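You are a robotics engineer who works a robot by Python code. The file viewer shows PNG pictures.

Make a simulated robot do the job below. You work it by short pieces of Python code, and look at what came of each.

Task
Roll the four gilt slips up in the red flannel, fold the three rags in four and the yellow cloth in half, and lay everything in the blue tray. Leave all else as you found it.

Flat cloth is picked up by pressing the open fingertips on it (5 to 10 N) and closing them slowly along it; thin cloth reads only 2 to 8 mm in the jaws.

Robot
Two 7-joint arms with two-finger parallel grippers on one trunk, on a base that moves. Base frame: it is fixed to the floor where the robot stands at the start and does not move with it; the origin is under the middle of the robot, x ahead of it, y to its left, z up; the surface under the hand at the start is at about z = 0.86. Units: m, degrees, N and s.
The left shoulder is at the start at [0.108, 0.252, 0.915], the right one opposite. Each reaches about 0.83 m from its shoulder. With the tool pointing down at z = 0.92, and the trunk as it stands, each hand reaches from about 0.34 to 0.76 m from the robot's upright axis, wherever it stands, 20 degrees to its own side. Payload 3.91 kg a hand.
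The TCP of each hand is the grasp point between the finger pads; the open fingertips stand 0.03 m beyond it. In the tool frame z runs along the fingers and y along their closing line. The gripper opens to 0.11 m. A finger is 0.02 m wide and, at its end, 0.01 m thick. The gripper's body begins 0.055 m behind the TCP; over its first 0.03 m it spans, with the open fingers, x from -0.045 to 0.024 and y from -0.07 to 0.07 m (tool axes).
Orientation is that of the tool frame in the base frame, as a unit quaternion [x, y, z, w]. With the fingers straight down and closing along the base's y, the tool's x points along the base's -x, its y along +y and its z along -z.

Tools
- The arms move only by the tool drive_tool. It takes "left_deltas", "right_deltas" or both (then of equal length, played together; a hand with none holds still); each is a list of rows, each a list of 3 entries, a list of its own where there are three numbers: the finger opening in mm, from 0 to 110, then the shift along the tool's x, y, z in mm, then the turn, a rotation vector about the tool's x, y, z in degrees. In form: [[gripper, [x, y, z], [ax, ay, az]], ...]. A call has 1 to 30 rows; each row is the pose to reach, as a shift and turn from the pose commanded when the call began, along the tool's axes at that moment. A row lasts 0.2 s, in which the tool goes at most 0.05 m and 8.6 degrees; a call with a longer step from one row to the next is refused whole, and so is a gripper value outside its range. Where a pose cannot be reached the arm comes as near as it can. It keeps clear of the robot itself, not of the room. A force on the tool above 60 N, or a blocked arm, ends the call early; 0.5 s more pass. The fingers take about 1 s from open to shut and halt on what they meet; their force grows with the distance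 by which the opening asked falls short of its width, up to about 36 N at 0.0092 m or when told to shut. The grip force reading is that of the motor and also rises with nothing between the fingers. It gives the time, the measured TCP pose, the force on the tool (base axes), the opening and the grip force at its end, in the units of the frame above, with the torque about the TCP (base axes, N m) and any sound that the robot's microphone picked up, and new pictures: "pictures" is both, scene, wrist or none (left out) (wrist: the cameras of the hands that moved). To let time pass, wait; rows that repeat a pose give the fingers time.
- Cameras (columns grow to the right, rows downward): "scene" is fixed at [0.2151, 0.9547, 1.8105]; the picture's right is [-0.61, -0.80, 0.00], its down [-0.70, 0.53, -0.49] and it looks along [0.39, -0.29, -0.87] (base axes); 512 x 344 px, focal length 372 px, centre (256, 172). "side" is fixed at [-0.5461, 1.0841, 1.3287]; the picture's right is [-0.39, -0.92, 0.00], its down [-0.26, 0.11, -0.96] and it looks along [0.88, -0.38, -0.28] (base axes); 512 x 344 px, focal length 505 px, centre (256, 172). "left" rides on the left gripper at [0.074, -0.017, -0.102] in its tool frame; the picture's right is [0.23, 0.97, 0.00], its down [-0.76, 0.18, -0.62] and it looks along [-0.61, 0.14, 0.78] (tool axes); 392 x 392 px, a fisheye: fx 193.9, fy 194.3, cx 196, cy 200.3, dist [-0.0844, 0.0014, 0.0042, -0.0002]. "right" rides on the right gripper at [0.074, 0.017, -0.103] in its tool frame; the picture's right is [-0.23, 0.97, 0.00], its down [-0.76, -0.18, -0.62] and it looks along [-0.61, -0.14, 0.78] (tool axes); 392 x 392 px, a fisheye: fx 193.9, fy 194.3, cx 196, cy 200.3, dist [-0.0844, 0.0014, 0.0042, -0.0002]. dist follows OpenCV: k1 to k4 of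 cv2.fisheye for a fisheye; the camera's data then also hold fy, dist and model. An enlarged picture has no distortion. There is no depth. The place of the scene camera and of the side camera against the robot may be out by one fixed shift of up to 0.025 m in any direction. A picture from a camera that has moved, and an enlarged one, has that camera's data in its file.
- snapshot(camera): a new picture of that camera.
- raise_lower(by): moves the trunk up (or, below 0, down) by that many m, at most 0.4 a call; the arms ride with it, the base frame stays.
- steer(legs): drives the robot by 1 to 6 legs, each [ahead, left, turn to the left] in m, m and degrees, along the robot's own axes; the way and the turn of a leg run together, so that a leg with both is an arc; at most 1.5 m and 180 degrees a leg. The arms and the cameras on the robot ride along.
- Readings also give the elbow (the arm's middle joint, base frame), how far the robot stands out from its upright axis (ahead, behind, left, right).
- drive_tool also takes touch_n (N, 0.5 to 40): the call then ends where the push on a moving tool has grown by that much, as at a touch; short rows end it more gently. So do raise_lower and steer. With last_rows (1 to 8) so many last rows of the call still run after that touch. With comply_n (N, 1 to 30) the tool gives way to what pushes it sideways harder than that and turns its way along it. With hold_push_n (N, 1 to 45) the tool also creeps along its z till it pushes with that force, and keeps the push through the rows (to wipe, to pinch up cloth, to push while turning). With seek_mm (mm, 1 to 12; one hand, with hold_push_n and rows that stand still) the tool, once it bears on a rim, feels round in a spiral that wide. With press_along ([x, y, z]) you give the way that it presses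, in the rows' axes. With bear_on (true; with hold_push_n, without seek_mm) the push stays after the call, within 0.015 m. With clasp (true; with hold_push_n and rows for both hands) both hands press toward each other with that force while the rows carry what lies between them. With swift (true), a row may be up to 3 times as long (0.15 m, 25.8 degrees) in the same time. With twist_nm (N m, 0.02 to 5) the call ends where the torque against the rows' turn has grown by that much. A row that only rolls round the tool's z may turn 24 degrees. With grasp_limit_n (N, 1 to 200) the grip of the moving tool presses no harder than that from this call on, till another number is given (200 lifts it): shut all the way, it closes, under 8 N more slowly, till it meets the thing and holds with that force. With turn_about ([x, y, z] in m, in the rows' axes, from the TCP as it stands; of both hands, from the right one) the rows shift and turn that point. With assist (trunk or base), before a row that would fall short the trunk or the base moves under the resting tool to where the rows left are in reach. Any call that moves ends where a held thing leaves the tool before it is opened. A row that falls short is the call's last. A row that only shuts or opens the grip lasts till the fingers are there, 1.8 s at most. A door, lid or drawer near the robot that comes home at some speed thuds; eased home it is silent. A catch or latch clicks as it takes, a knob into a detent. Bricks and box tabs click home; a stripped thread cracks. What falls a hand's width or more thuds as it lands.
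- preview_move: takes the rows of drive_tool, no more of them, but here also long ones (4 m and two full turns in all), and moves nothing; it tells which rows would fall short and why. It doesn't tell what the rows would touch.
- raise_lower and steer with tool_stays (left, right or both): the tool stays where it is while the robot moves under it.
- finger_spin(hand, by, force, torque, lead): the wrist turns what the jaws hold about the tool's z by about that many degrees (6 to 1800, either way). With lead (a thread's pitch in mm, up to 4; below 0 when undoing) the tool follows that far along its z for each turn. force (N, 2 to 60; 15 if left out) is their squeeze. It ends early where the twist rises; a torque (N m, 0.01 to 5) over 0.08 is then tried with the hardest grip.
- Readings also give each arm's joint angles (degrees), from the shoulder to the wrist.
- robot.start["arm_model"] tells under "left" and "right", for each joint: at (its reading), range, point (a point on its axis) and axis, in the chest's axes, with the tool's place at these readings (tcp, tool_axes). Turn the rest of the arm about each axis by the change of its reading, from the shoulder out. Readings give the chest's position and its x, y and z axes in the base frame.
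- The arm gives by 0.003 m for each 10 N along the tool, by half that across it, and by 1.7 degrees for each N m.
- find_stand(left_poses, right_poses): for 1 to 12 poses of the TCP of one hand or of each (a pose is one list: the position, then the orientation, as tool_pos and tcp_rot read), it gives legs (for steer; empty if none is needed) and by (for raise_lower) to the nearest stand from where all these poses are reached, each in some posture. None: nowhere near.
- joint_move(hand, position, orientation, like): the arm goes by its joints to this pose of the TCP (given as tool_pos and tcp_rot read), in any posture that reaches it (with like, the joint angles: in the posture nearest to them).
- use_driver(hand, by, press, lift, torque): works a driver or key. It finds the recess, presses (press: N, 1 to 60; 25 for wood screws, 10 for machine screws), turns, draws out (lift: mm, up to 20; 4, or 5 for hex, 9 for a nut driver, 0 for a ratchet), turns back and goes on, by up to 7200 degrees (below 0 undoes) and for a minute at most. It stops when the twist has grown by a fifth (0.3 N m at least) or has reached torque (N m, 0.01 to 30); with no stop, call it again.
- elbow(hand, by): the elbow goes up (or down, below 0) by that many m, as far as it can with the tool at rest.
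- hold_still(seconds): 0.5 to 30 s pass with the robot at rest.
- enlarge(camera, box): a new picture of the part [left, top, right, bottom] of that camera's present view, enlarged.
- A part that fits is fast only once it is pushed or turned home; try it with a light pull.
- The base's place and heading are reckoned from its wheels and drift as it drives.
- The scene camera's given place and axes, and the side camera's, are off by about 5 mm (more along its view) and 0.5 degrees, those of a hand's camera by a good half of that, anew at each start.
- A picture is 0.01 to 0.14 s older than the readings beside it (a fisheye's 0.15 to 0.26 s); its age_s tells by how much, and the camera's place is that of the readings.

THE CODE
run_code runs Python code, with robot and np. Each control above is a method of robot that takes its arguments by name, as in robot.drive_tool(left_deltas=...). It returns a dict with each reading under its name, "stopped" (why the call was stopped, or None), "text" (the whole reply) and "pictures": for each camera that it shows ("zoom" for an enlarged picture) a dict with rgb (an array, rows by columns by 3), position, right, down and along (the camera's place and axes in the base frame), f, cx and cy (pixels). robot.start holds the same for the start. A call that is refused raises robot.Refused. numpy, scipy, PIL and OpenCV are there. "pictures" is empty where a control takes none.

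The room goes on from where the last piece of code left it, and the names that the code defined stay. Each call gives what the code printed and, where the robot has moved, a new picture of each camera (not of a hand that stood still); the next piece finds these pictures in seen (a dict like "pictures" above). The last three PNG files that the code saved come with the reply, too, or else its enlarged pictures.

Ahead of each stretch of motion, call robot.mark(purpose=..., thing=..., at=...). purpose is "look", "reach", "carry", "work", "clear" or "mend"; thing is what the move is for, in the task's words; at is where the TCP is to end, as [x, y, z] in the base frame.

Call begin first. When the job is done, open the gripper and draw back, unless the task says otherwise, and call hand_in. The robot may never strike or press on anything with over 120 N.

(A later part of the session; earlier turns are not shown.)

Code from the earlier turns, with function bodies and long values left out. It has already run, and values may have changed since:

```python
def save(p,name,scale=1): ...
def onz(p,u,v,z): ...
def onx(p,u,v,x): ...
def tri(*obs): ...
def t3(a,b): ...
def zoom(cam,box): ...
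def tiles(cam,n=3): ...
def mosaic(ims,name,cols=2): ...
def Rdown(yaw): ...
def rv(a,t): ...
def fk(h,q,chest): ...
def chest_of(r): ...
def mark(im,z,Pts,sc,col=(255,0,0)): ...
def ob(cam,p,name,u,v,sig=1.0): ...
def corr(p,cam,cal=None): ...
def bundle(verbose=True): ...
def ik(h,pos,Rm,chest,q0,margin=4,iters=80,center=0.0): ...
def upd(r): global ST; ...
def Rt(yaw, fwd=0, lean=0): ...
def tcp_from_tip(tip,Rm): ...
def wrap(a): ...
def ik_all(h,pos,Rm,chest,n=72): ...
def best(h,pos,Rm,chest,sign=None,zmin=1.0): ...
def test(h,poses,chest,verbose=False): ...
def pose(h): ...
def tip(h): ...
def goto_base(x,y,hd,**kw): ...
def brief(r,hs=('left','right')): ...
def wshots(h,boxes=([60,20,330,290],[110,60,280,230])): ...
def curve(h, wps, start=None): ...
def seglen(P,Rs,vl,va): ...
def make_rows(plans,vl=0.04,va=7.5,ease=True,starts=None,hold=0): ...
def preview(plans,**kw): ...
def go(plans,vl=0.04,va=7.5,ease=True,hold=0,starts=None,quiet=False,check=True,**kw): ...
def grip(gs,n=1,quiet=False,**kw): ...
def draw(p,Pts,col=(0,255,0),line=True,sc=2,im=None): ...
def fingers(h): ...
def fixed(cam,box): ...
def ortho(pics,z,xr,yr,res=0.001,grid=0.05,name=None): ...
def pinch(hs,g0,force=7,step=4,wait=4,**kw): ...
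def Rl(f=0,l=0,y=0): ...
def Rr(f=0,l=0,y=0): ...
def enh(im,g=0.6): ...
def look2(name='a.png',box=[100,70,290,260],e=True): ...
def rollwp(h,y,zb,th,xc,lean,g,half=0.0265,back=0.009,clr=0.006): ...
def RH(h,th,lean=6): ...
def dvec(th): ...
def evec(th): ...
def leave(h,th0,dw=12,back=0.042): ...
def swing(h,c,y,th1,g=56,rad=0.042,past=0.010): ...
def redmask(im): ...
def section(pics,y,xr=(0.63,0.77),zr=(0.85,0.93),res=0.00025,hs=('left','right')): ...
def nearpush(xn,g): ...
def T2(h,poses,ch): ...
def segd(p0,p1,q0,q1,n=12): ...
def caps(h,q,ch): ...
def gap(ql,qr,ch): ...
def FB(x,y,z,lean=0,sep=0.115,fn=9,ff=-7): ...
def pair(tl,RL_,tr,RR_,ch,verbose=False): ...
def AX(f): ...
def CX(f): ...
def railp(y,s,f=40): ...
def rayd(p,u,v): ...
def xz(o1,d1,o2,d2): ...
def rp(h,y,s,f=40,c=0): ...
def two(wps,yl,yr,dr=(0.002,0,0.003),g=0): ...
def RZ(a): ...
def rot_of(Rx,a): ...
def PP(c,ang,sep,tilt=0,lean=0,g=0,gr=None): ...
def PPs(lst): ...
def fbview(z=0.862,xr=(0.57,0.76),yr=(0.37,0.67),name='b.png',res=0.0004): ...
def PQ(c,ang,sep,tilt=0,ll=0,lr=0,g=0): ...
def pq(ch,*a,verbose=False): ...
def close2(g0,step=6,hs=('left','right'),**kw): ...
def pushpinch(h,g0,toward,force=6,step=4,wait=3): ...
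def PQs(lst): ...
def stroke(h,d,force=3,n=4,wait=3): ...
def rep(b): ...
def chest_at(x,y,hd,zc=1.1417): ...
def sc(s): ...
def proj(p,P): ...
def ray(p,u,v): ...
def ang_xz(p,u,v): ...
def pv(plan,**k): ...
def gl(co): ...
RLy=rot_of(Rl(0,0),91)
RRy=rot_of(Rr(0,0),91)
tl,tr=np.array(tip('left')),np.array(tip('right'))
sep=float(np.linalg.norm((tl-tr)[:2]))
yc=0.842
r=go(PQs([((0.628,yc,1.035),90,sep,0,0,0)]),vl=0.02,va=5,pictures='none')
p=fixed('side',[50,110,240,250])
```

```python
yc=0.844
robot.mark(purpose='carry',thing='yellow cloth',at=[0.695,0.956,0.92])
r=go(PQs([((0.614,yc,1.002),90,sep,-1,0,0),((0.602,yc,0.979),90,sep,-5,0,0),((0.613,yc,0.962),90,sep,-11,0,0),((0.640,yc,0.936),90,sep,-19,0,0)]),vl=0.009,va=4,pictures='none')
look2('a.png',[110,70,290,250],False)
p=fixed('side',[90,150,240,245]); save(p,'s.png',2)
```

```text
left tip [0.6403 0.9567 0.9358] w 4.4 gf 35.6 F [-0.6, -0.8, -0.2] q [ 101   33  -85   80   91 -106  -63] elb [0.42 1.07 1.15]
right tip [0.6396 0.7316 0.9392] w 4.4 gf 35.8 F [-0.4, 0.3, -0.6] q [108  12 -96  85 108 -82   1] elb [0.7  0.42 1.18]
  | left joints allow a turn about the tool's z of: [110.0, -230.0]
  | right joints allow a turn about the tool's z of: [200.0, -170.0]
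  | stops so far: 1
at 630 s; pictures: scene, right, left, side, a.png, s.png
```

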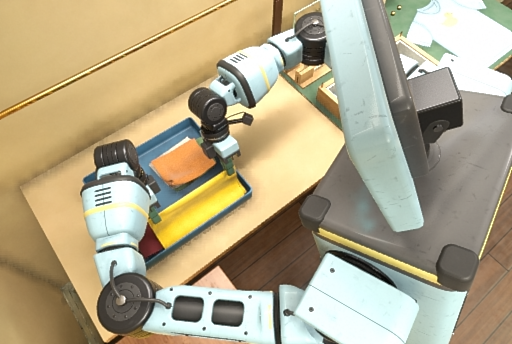

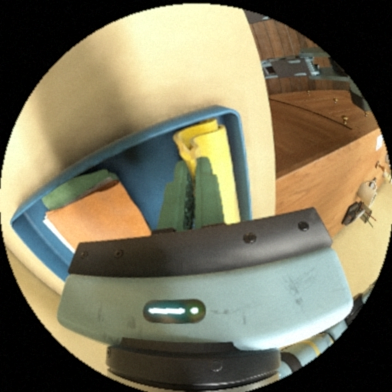

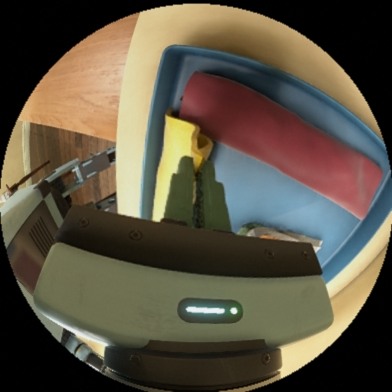

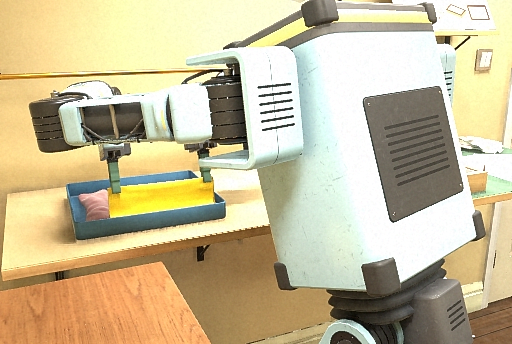

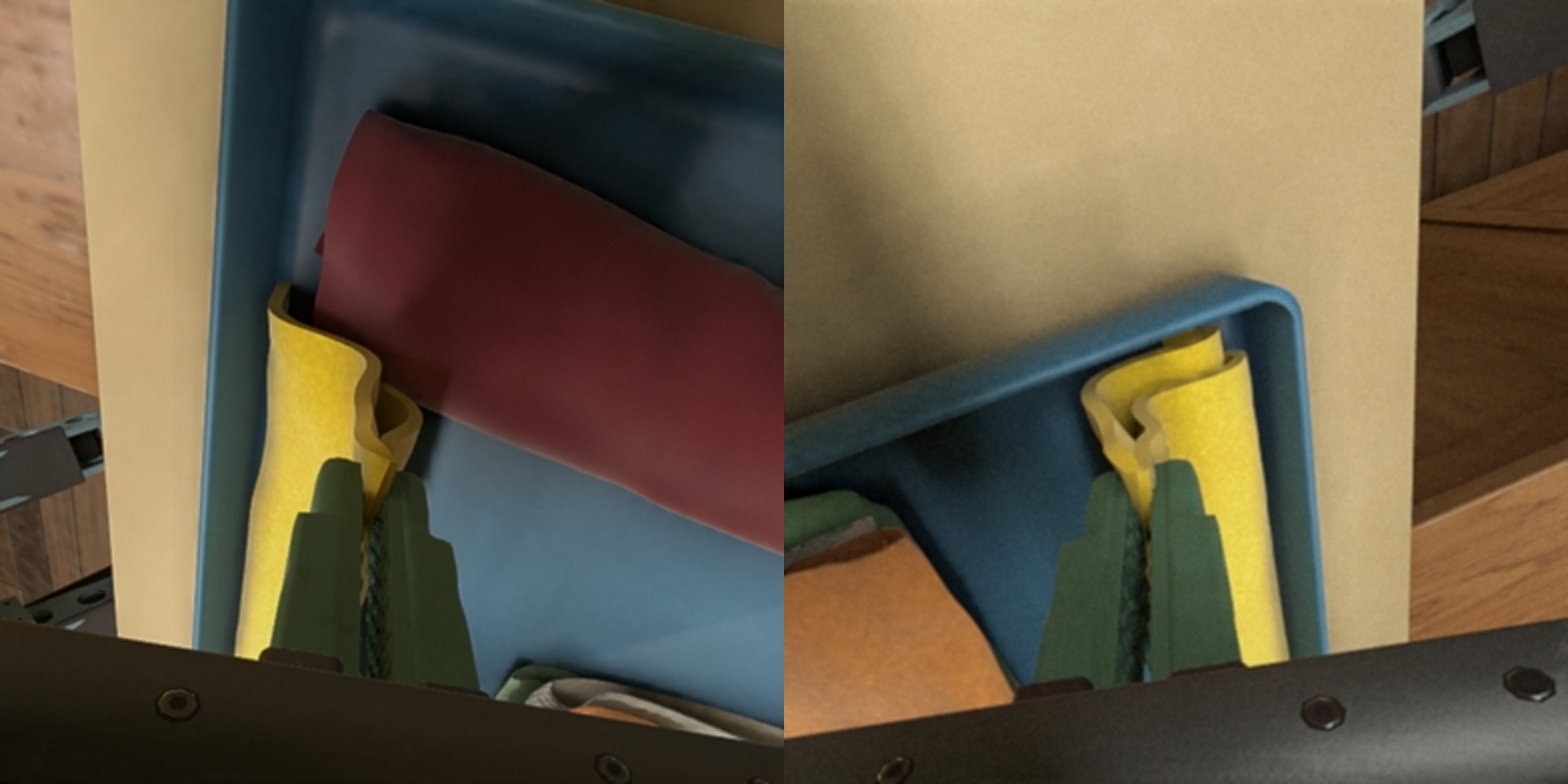

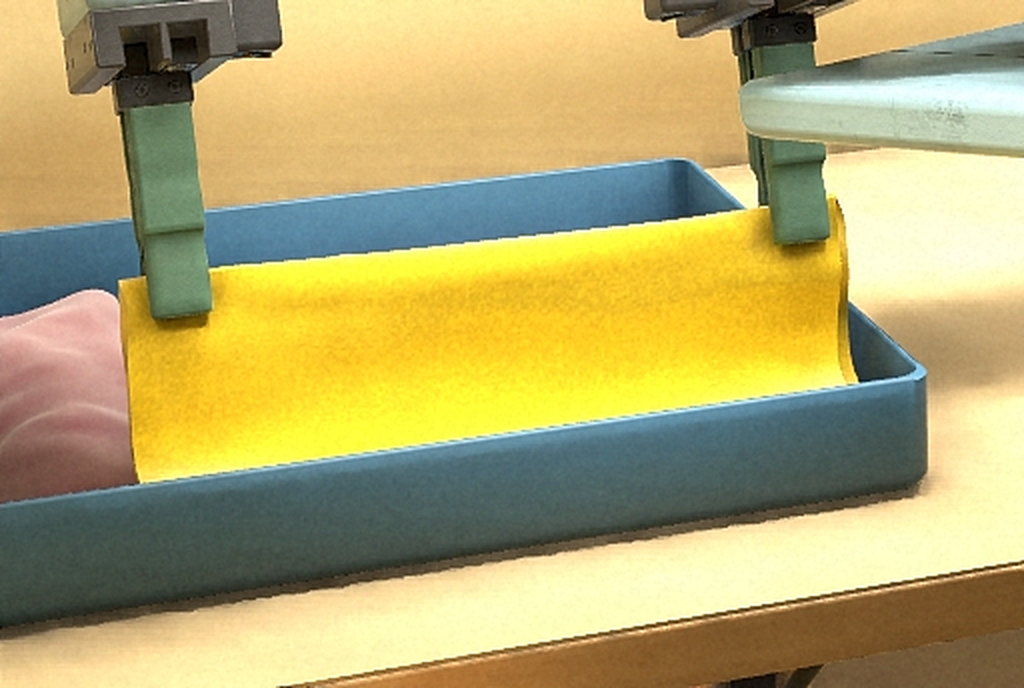

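```python
a=zoom('left',[150,95,230,175]); save(a,'a.png',2)
b=zoom('right',[165,100,245,180]); save(b,'b.png',2)
p=fixed('scene',[135,160,255,260]); save(p,'c.png',2)
print(a['position'],b['position'])
```

```text
[0.6672 1.0301 1.067 ] [0.6668 0.658  1.0703]
at 630 s; pictures: a.png, b.png, c.png
```

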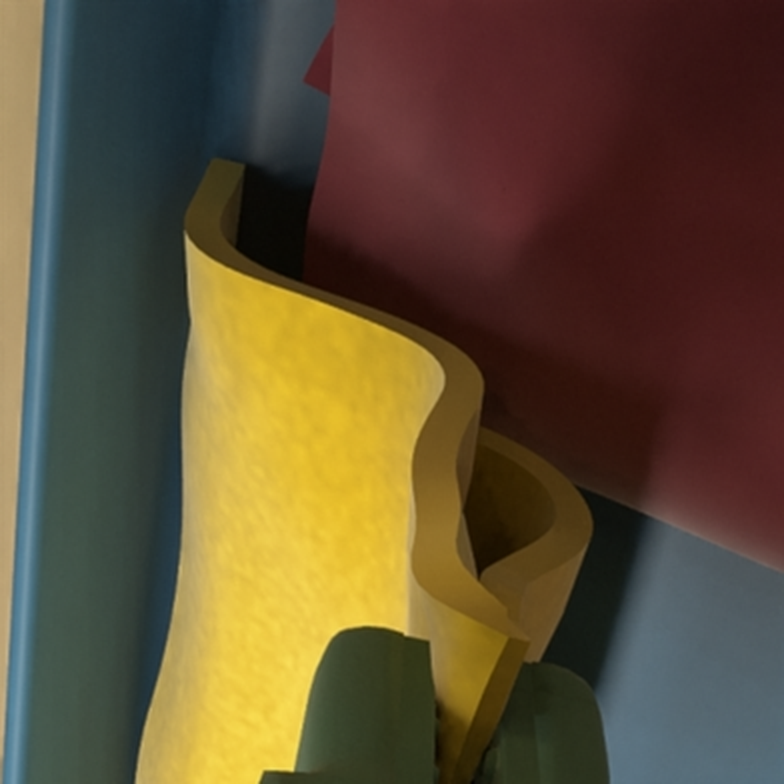

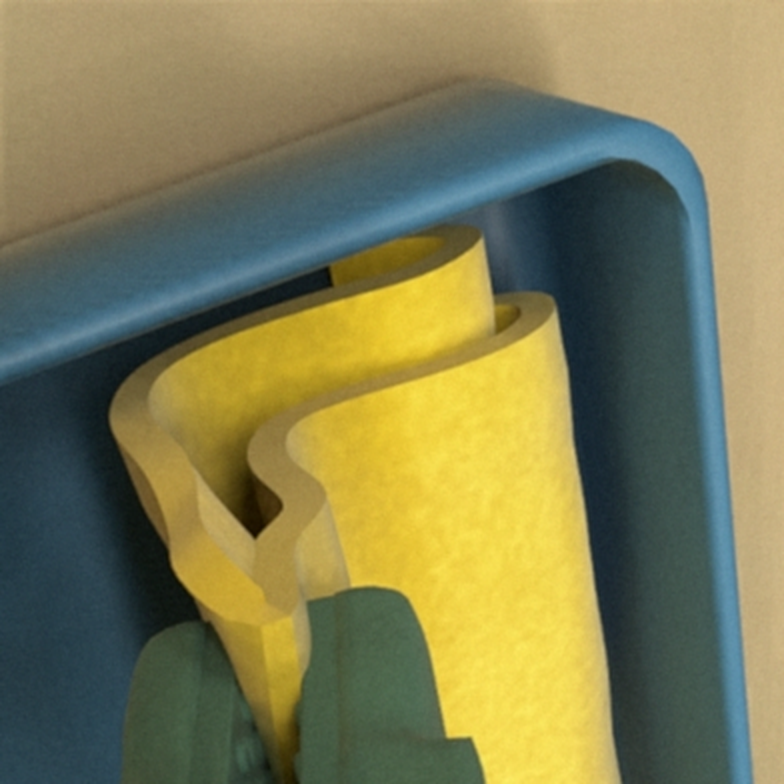

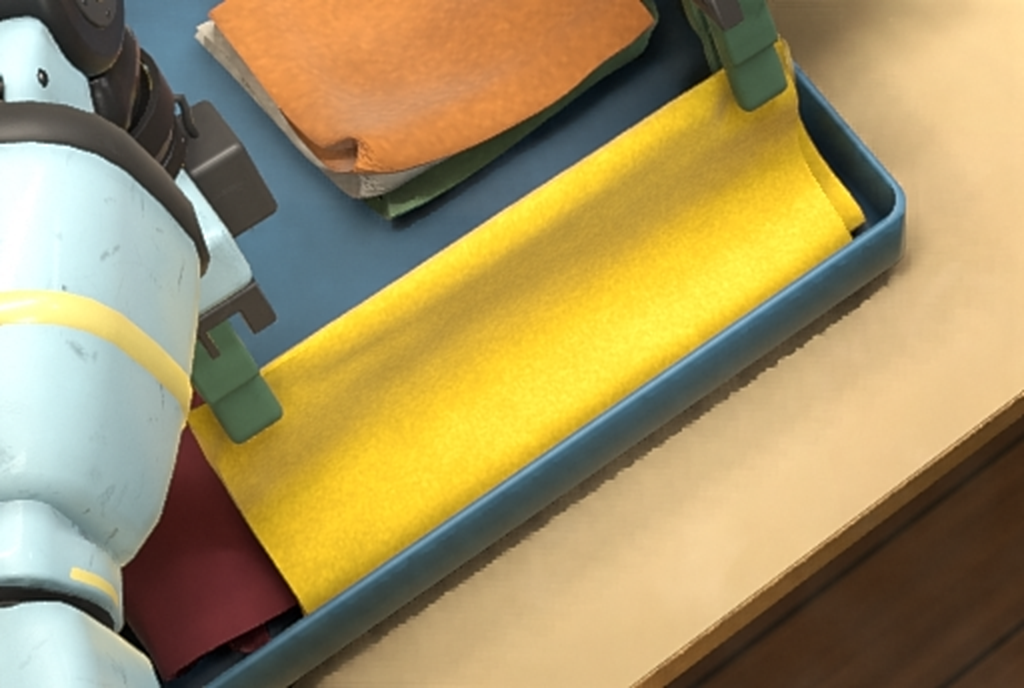

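```python
robot.mark(purpose='mend',thing='yellow cloth',at=[0.594,0.956,1.018])
r=go(PQs([((0.628,yc,0.968),90,sep,-13,0,0),((0.612,yc,0.990),90,sep,-9,0,0),((0.591,yc,0.989),90,sep,-7,0,0)]),vl=0.011,va=4,pictures='none')
a=zoom('left',[140,85,240,185]); save(a,'a.png',2)
b=zoom('right',[155,85,255,185]); save(b,'b.png',2)
p=fixed('side',[90,150,240,245]); save(p,'s.png',2)
```

```text
left tip [0.5906 0.9562 0.9883] w 4.4 gf 36.6 F [-0.1, -0.7, 0.0] q [ 104   48  -81  105   92 -102  -53] elb [0.36 1.12 1.18]
right tip [0.5908 0.7312 0.9927] w 4.4 gf 36.1 F [-0.2, 0.6, -0.3] q [118  10 -96 101 103 -82  20] elb [0.7  0.43 1.24]
  | left joints allow a turn about the tool's z of: [120.0, -220.0]
  | right joints allow a turn about the tool's z of: [180.0, -190.0]
  | stops so far: 1
at 634 s; pictures: scene, right, left, side, a.png, b.png, s.png
```

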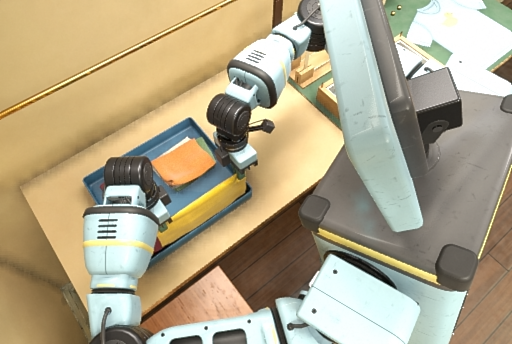

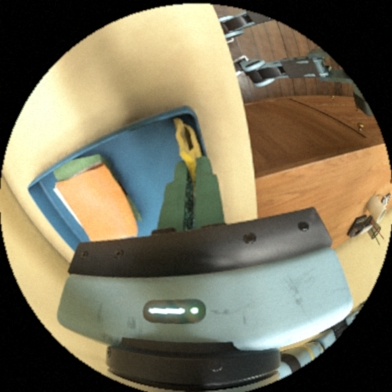

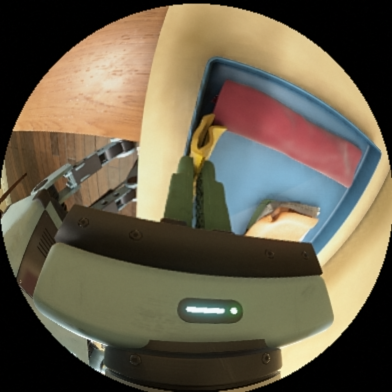

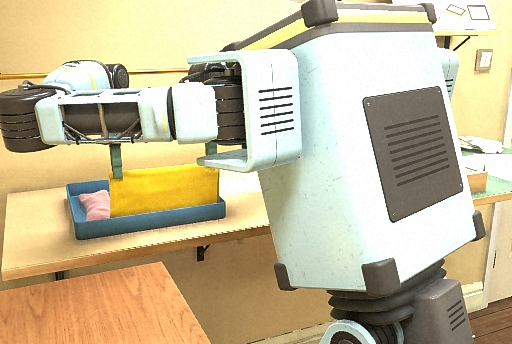

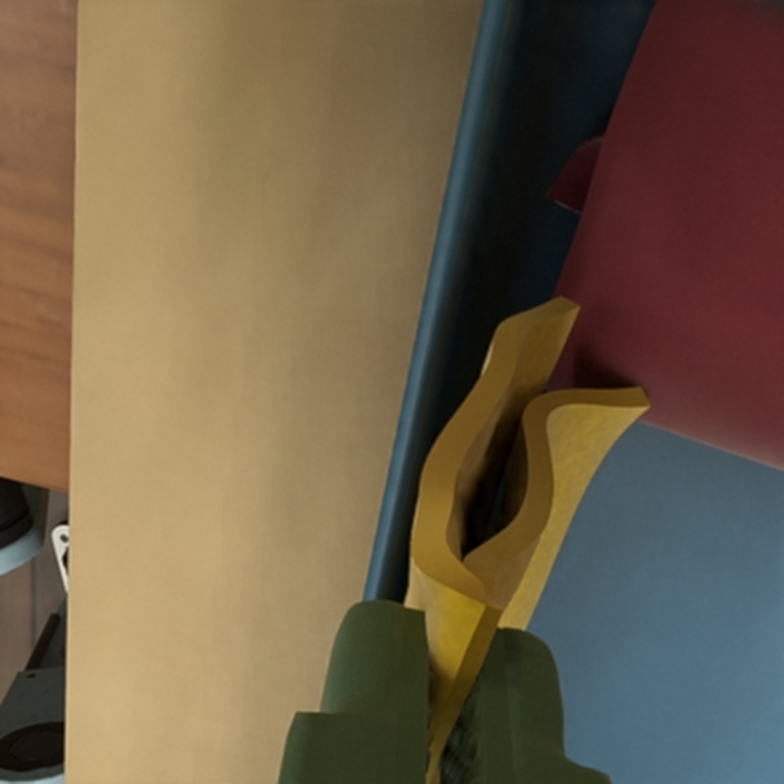

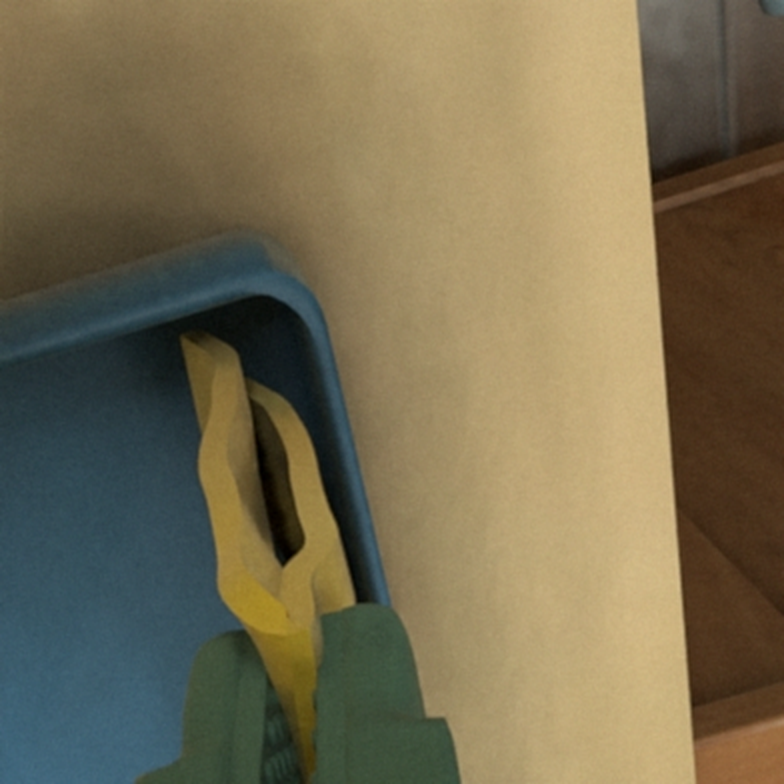

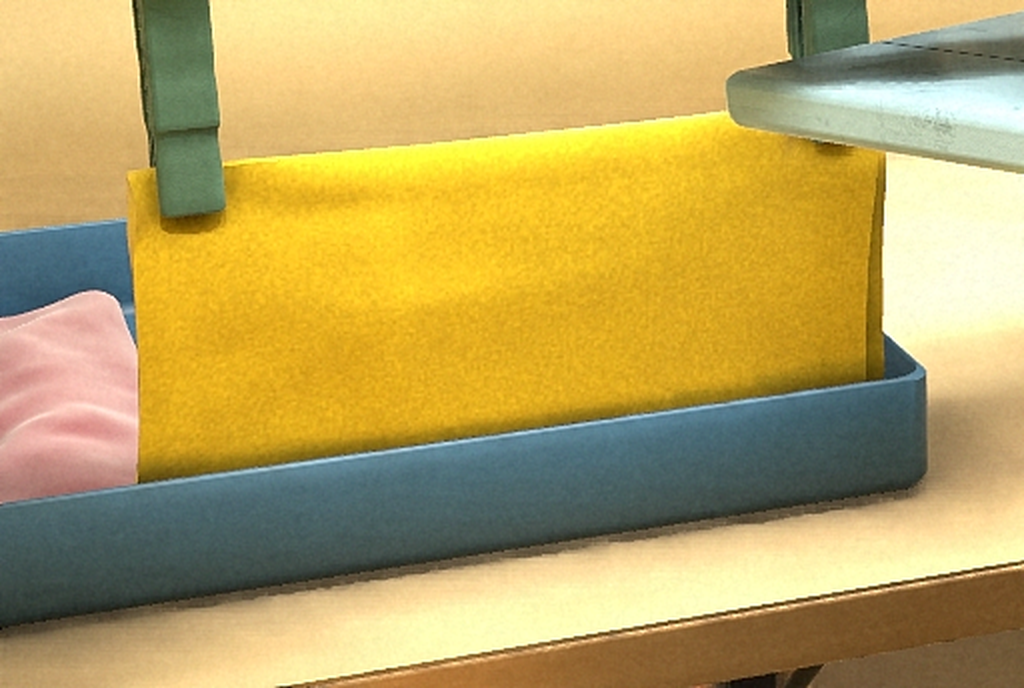

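```python
for z_ in (0.870,0.880):
    print('L far',onz(a,645/2,398/2,z_).round(4),'near',onz(a,570/2,302/2,z_+0.007).round(4),'| R far',onz(b,190/2,338/2,z_+0.004).round(4),'near',onz(b,250/2,385/2,z_+0.011).round(4))
print('rim L',onz(a,425/2,330/2,0.902).round(4),'rim R',onz(b,330/2,400/2,0.905).round(4),onz(b,100/2,330/2,0.905).round(4))
p=fixed('scene',[140,160,260,260]); save(p,'c.png',2)
c=zoom('left',[170,100,270,230]); save(c,'a.png',2)
```

```text
L far [0.6159 0.9667 0.87  ] near [0.5962 0.9812 0.877 ] | R far [0.5985 0.7131 0.874 ] near [0.5895 0.7229 0.881 ]
L far [0.615  0.9692 0.88  ] near [0.596  0.9832 0.887 ] | R far [0.5983 0.7109 0.884 ] near [0.5896 0.7202 0.891 ]
rim L [0.5727 0.9756 0.902 ] rim R [0.5764 0.7228 0.905 ] [0.6121 0.701  0.905 ]
at 634 s; pictures: c.png, a.png
```

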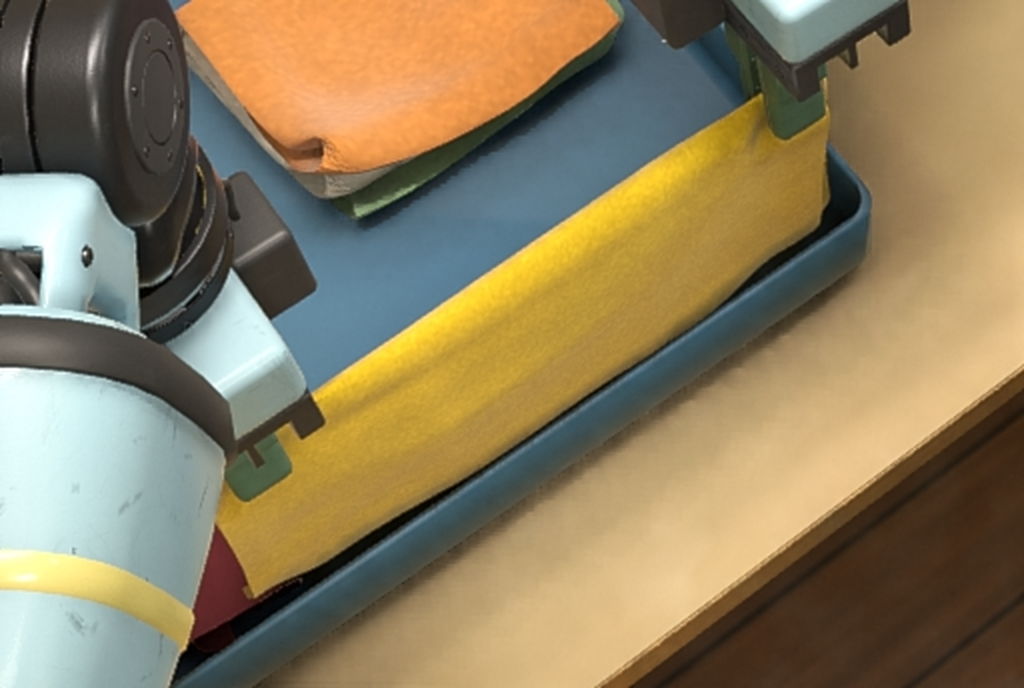

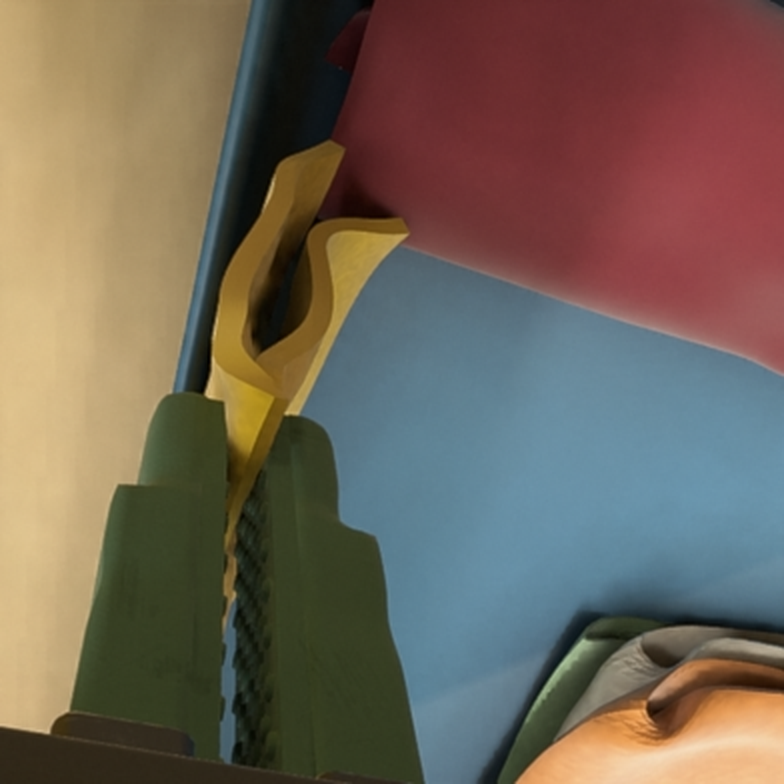

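```python
yc=0.8425
robot.mark(purpose='mend',thing='yellow cloth',at=[0.672,0.955,0.935])
r=go(PQs([((0.588,yc,1.026),90,sep,-4,0,0),((0.560,yc,1.034),90,sep,-1,0,0),((0.546,yc,1.016),90,sep,0,0,0),((0.552,yc,0.992),90,sep,-3,0,0)]),vl=0.010,va=4,pictures='none')
a=zoom('left',[140,85,240,185]); save(a,'a.png',1.5)
b=zoom('right',[155,85,255,185]); save(b,'b.png',1.5)
p=fixed('side',[90,150,250,255]); save(p,'s.png',2)
```

```text
left tip [0.5516 0.9547 0.9919] w 4.4 gf 35.9 F [-0.3, -0.4, 0.3] q [103  56 -80 118  90 -98 -48] elb [0.31 1.13 1.18]
right tip [0.5521 0.7294 0.9955] w 4.4 gf 36.0 F [-0.3, 0.1, -0.4] q [120   7 -96 108 100 -80  29] elb [0.69 0.45 1.25]
  | left joints allow a turn about the tool's z of: [120.0, -220.0]
  | right joints allow a turn about the tool's z of: [170.0, -200.0]
  | stops so far: 1
at 638 s; pictures: scene, right, left, side, a.png, b.png, s.png
```

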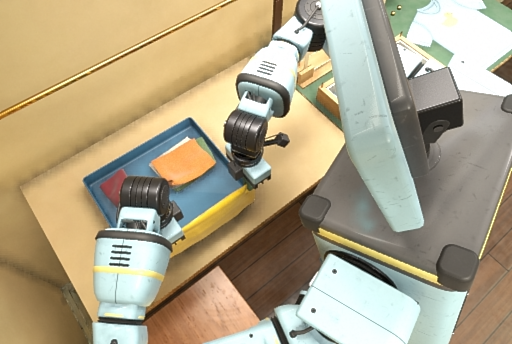

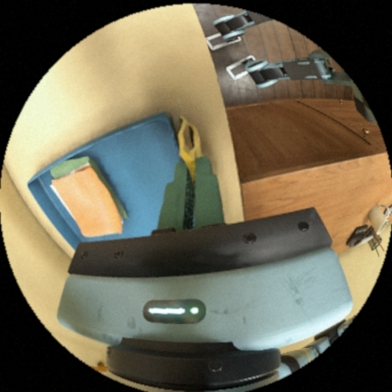

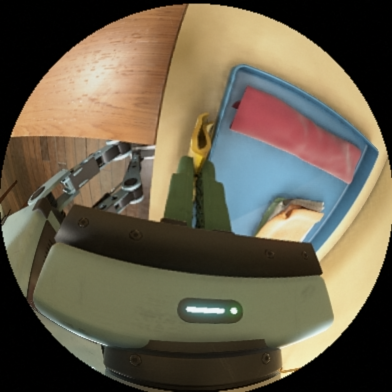

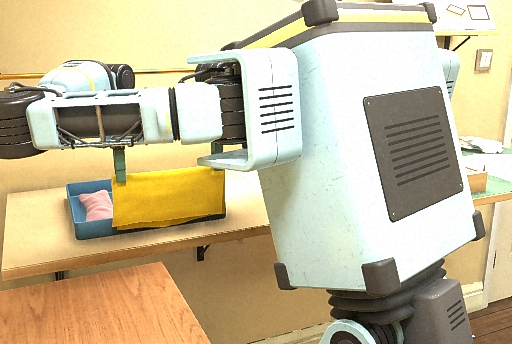

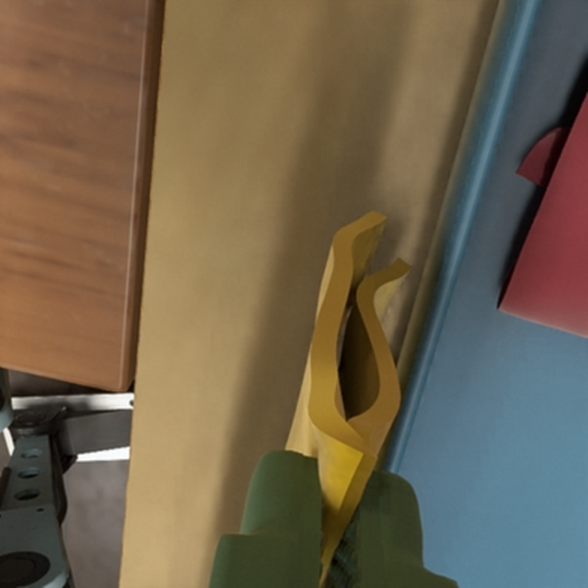

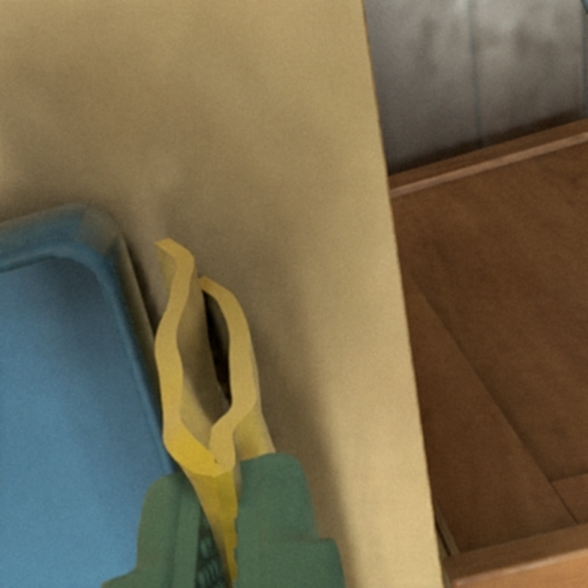

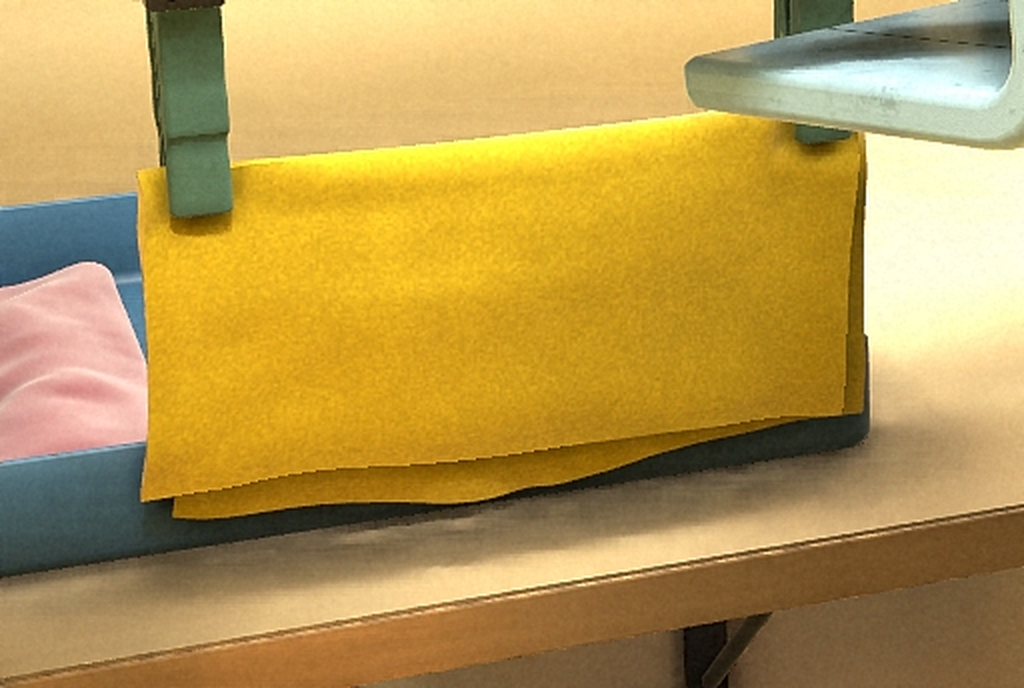

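```python
robot.mark(purpose='carry',thing='yellow cloth',at=[0.695,0.955,0.922])
r=go(PQs([((0.580,yc,0.983),90,sep,-8,0,0),((0.612,yc,0.974),90,sep,-15,0,0),((0.638,yc,0.953),90,sep,-21,0,0),((0.653,yc,0.928),90,sep,-25,0,0),((0.664,yc,0.906),90,sep,-28,0,0),((0.682,yc,0.897),90,sep,-30,0,0)]),vl=0.009,va=4,pictures='none')
look2('a.png',[110,70,290,250],False)
p=fixed('side',[90,150,240,245]); save(p,'s.png',2)
```

```text
left tip [0.6823 0.9542 0.8962] w 4.4 gf 36.6 F [-0.3, -0.4, -0.5] q [ 102   14  -96   44   96 -108  -80] elb [0.49 0.98 1.15]
right tip [0.6826 0.7301 0.901 ] w 4.4 gf 35.9 F [-0.5, -0.3, -0.7] q [101   8 -94  64 113 -89 -16] elb [0.69 0.44 1.14]
  | left joints allow a turn about the tool's z of: [90.0, -250.0]
  | right joints allow a turn about the tool's z of: [210.0, -150.0]
  | stops so far: 1
at 643 s; pictures: scene, right, left, side, a.png, s.png
```

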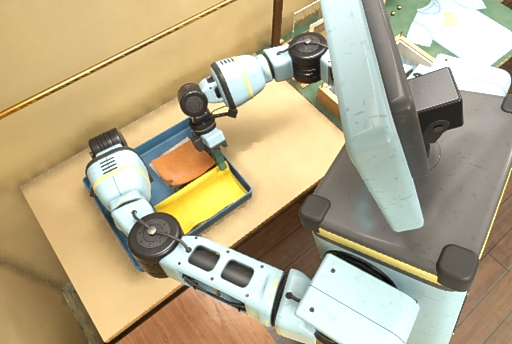

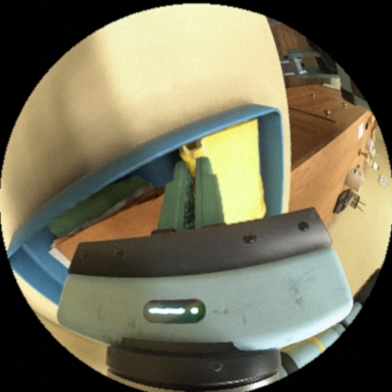

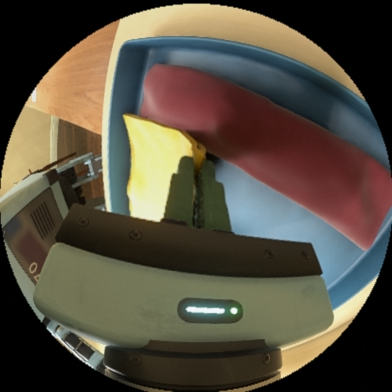

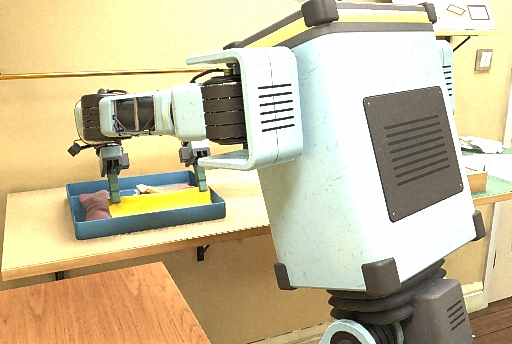

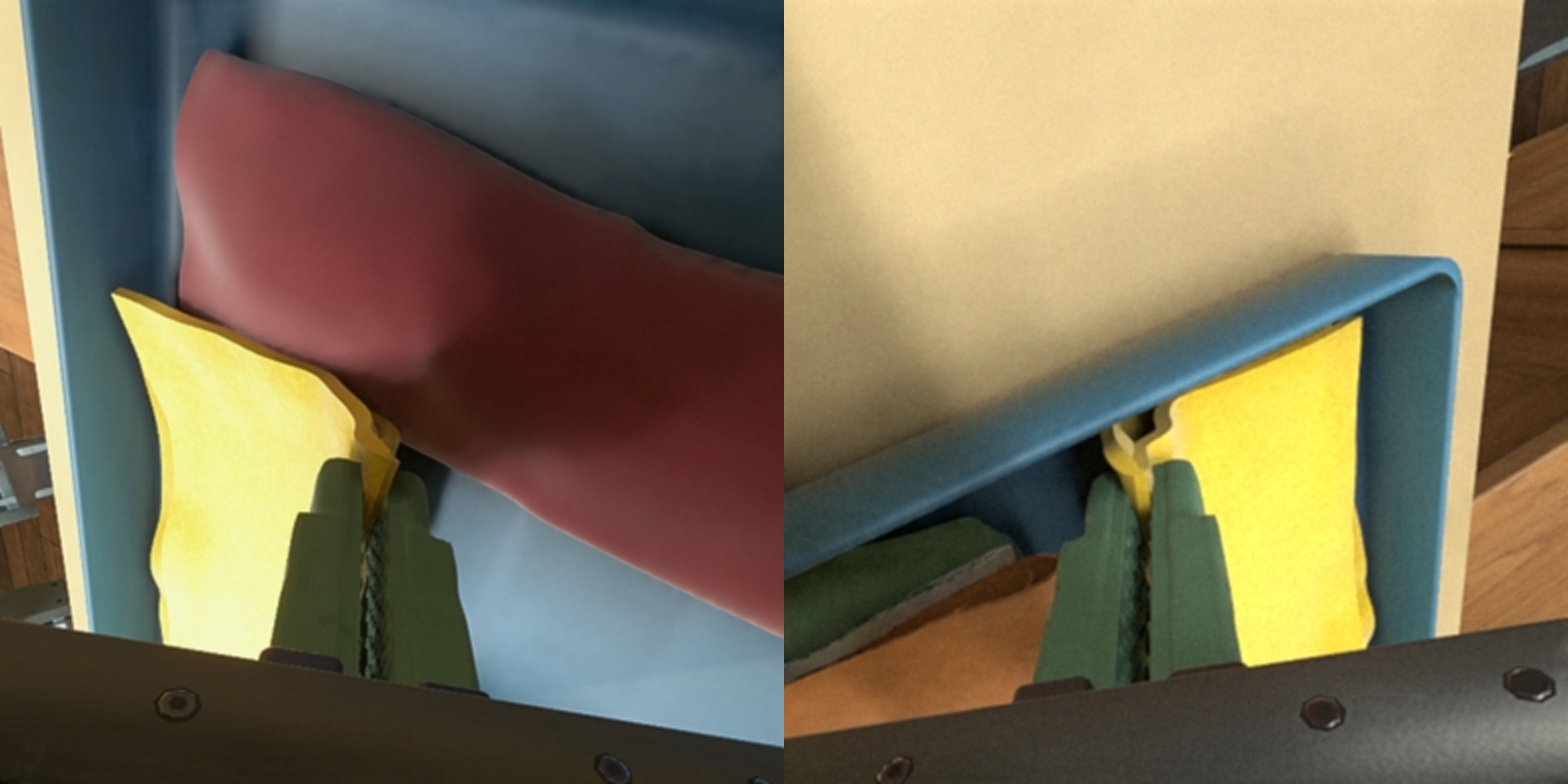

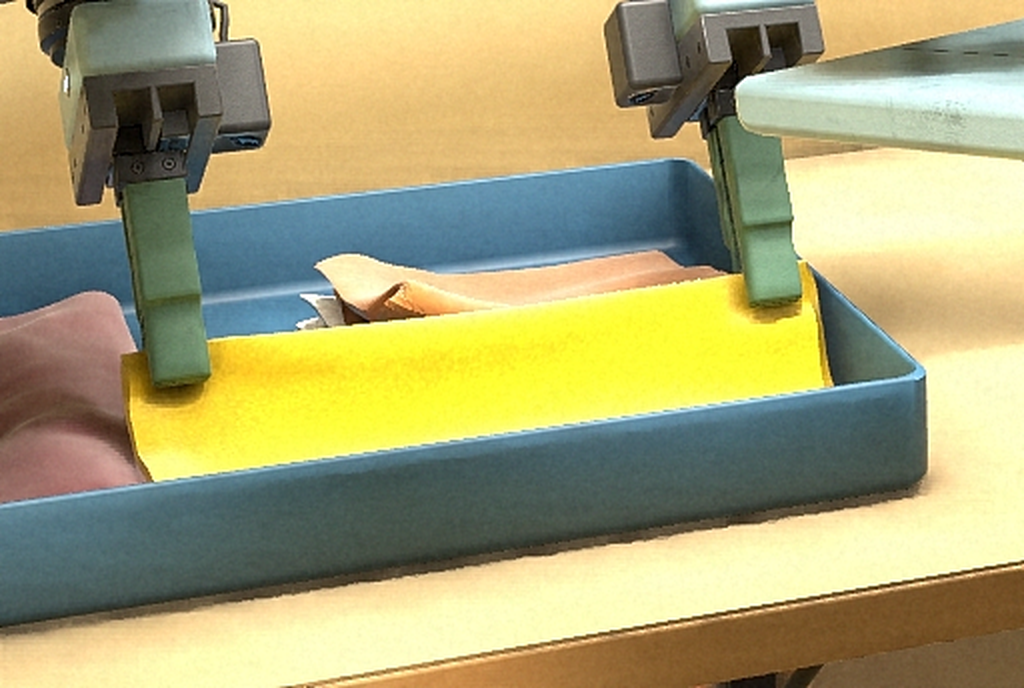

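```python
pl,pr=fbview(0.866,(0.55,0.76),(0.68,1.02),res=0.0005)
p=fixed('scene',[140,140,260,250]); save(p,'c.png',2)
```

```text
at 643 s; pictures: b.png, c.png
```

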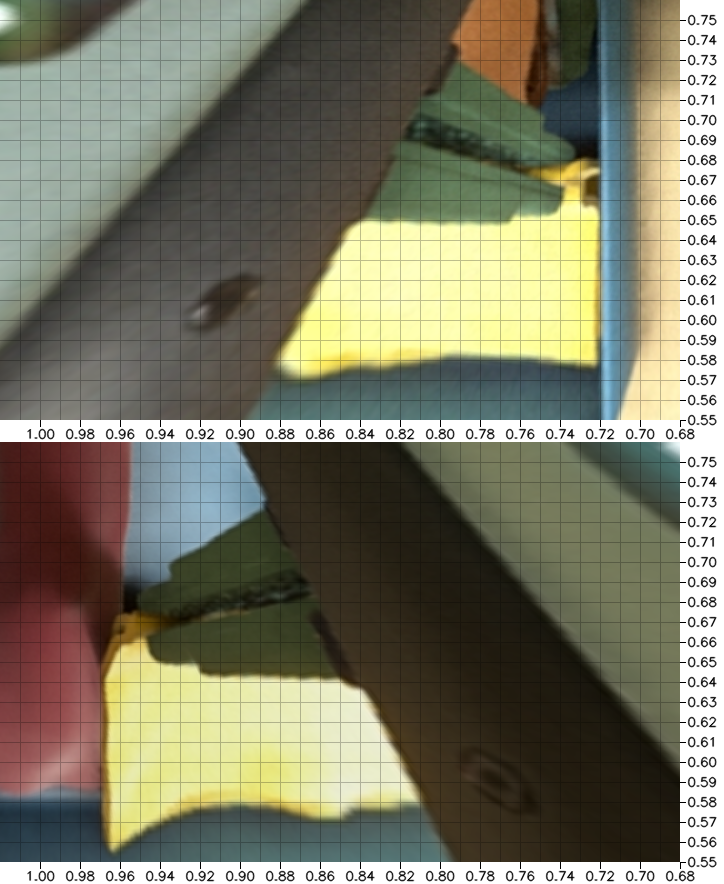

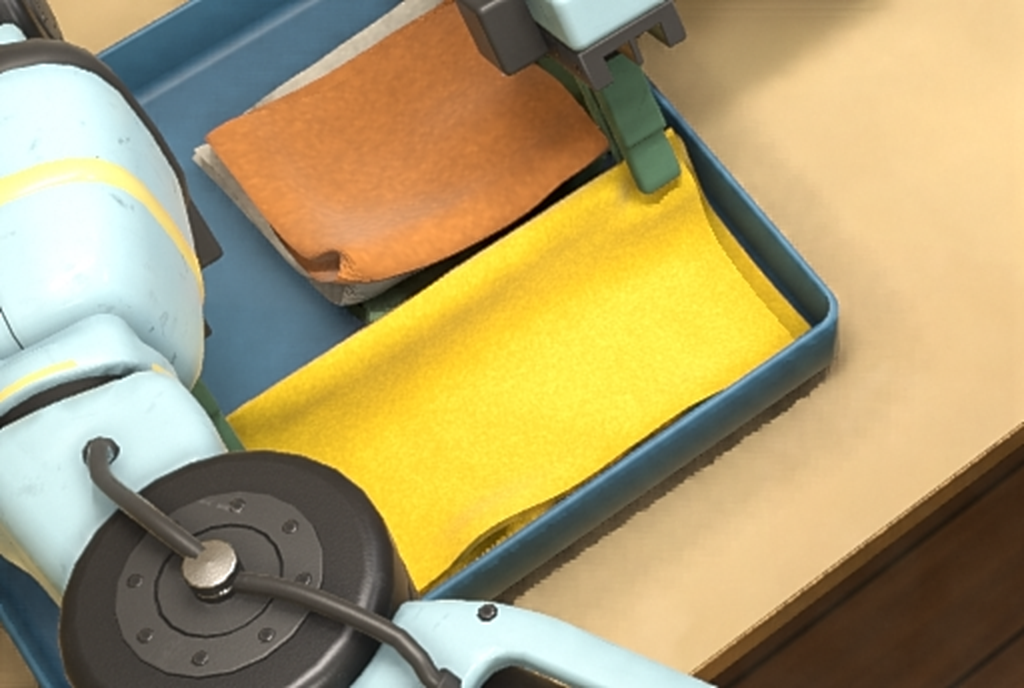

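```python
yl,yr=yc+sep/2,yc-sep/2
r=go({'left':[((0.696,yl,0.887),Rl(-32,0),0)],'right':[((0.689,yr,0.889),Rr(-31,0),0)]},vl=0.005,pictures='none',quiet=True)
robot.mark(purpose='clear',thing='yellow cloth',at=[0.72,0.84,1.05])
r=go({'left':[((0.693,yl,0.889),Rl(-32,0),16),((0.696,yl,0.897),Rl(-31,0),20),((0.708,yl,0.920),Rl(-29,0),22),((0.712,yl,0.965),Rl(-18,0),34),((0.70,0.965,1.03),Rl(0,0),60)],
      'right':[((0.685,yr,0.891),Rr(-31,0),16),((0.687,yr,0.900),Rr(-30,0),20),((0.698,yr,0.924),Rr(-28,0),22),((0.705,yr-0.005,0.968),Rr(-18,0),34),((0.70,0.70,1.033),Rr(0,0),60)]},vl=0.012,va=5,pictures='none')
p=fixed('scene',[100,110,265,275]); save(p,'c.png',2)
p=fixed('side',[60,150,240,245]); save(p,'s.png',2)
pl,pr=fbview(0.868,(0.55,0.91),(0.68,1.08),res=0.0005)
```

```text
left tip [0.7006 0.9651 1.0304] w 61.1 gf 0.1 F [-0.1, 0.0, 0.3] q [115  35 -89  82  94 -95 -63] elb [0.42 1.08 1.23]
right tip [0.7004 0.6992 1.0331] w 58.5 gf 0.1 F [0.1, -0.3, -0.3] q [122  17 -96  93 102 -87   6] elb [0.7  0.39 1.26]
  | left joints allow a turn about the tool's z of: [100.0, -230.0]
  | right joints allow a turn about the tool's z of: [170.0, -170.0]
  | stops so far: 1
at 649 s; pictures: scene, right, left, side, c.png, s.png, b.png
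```

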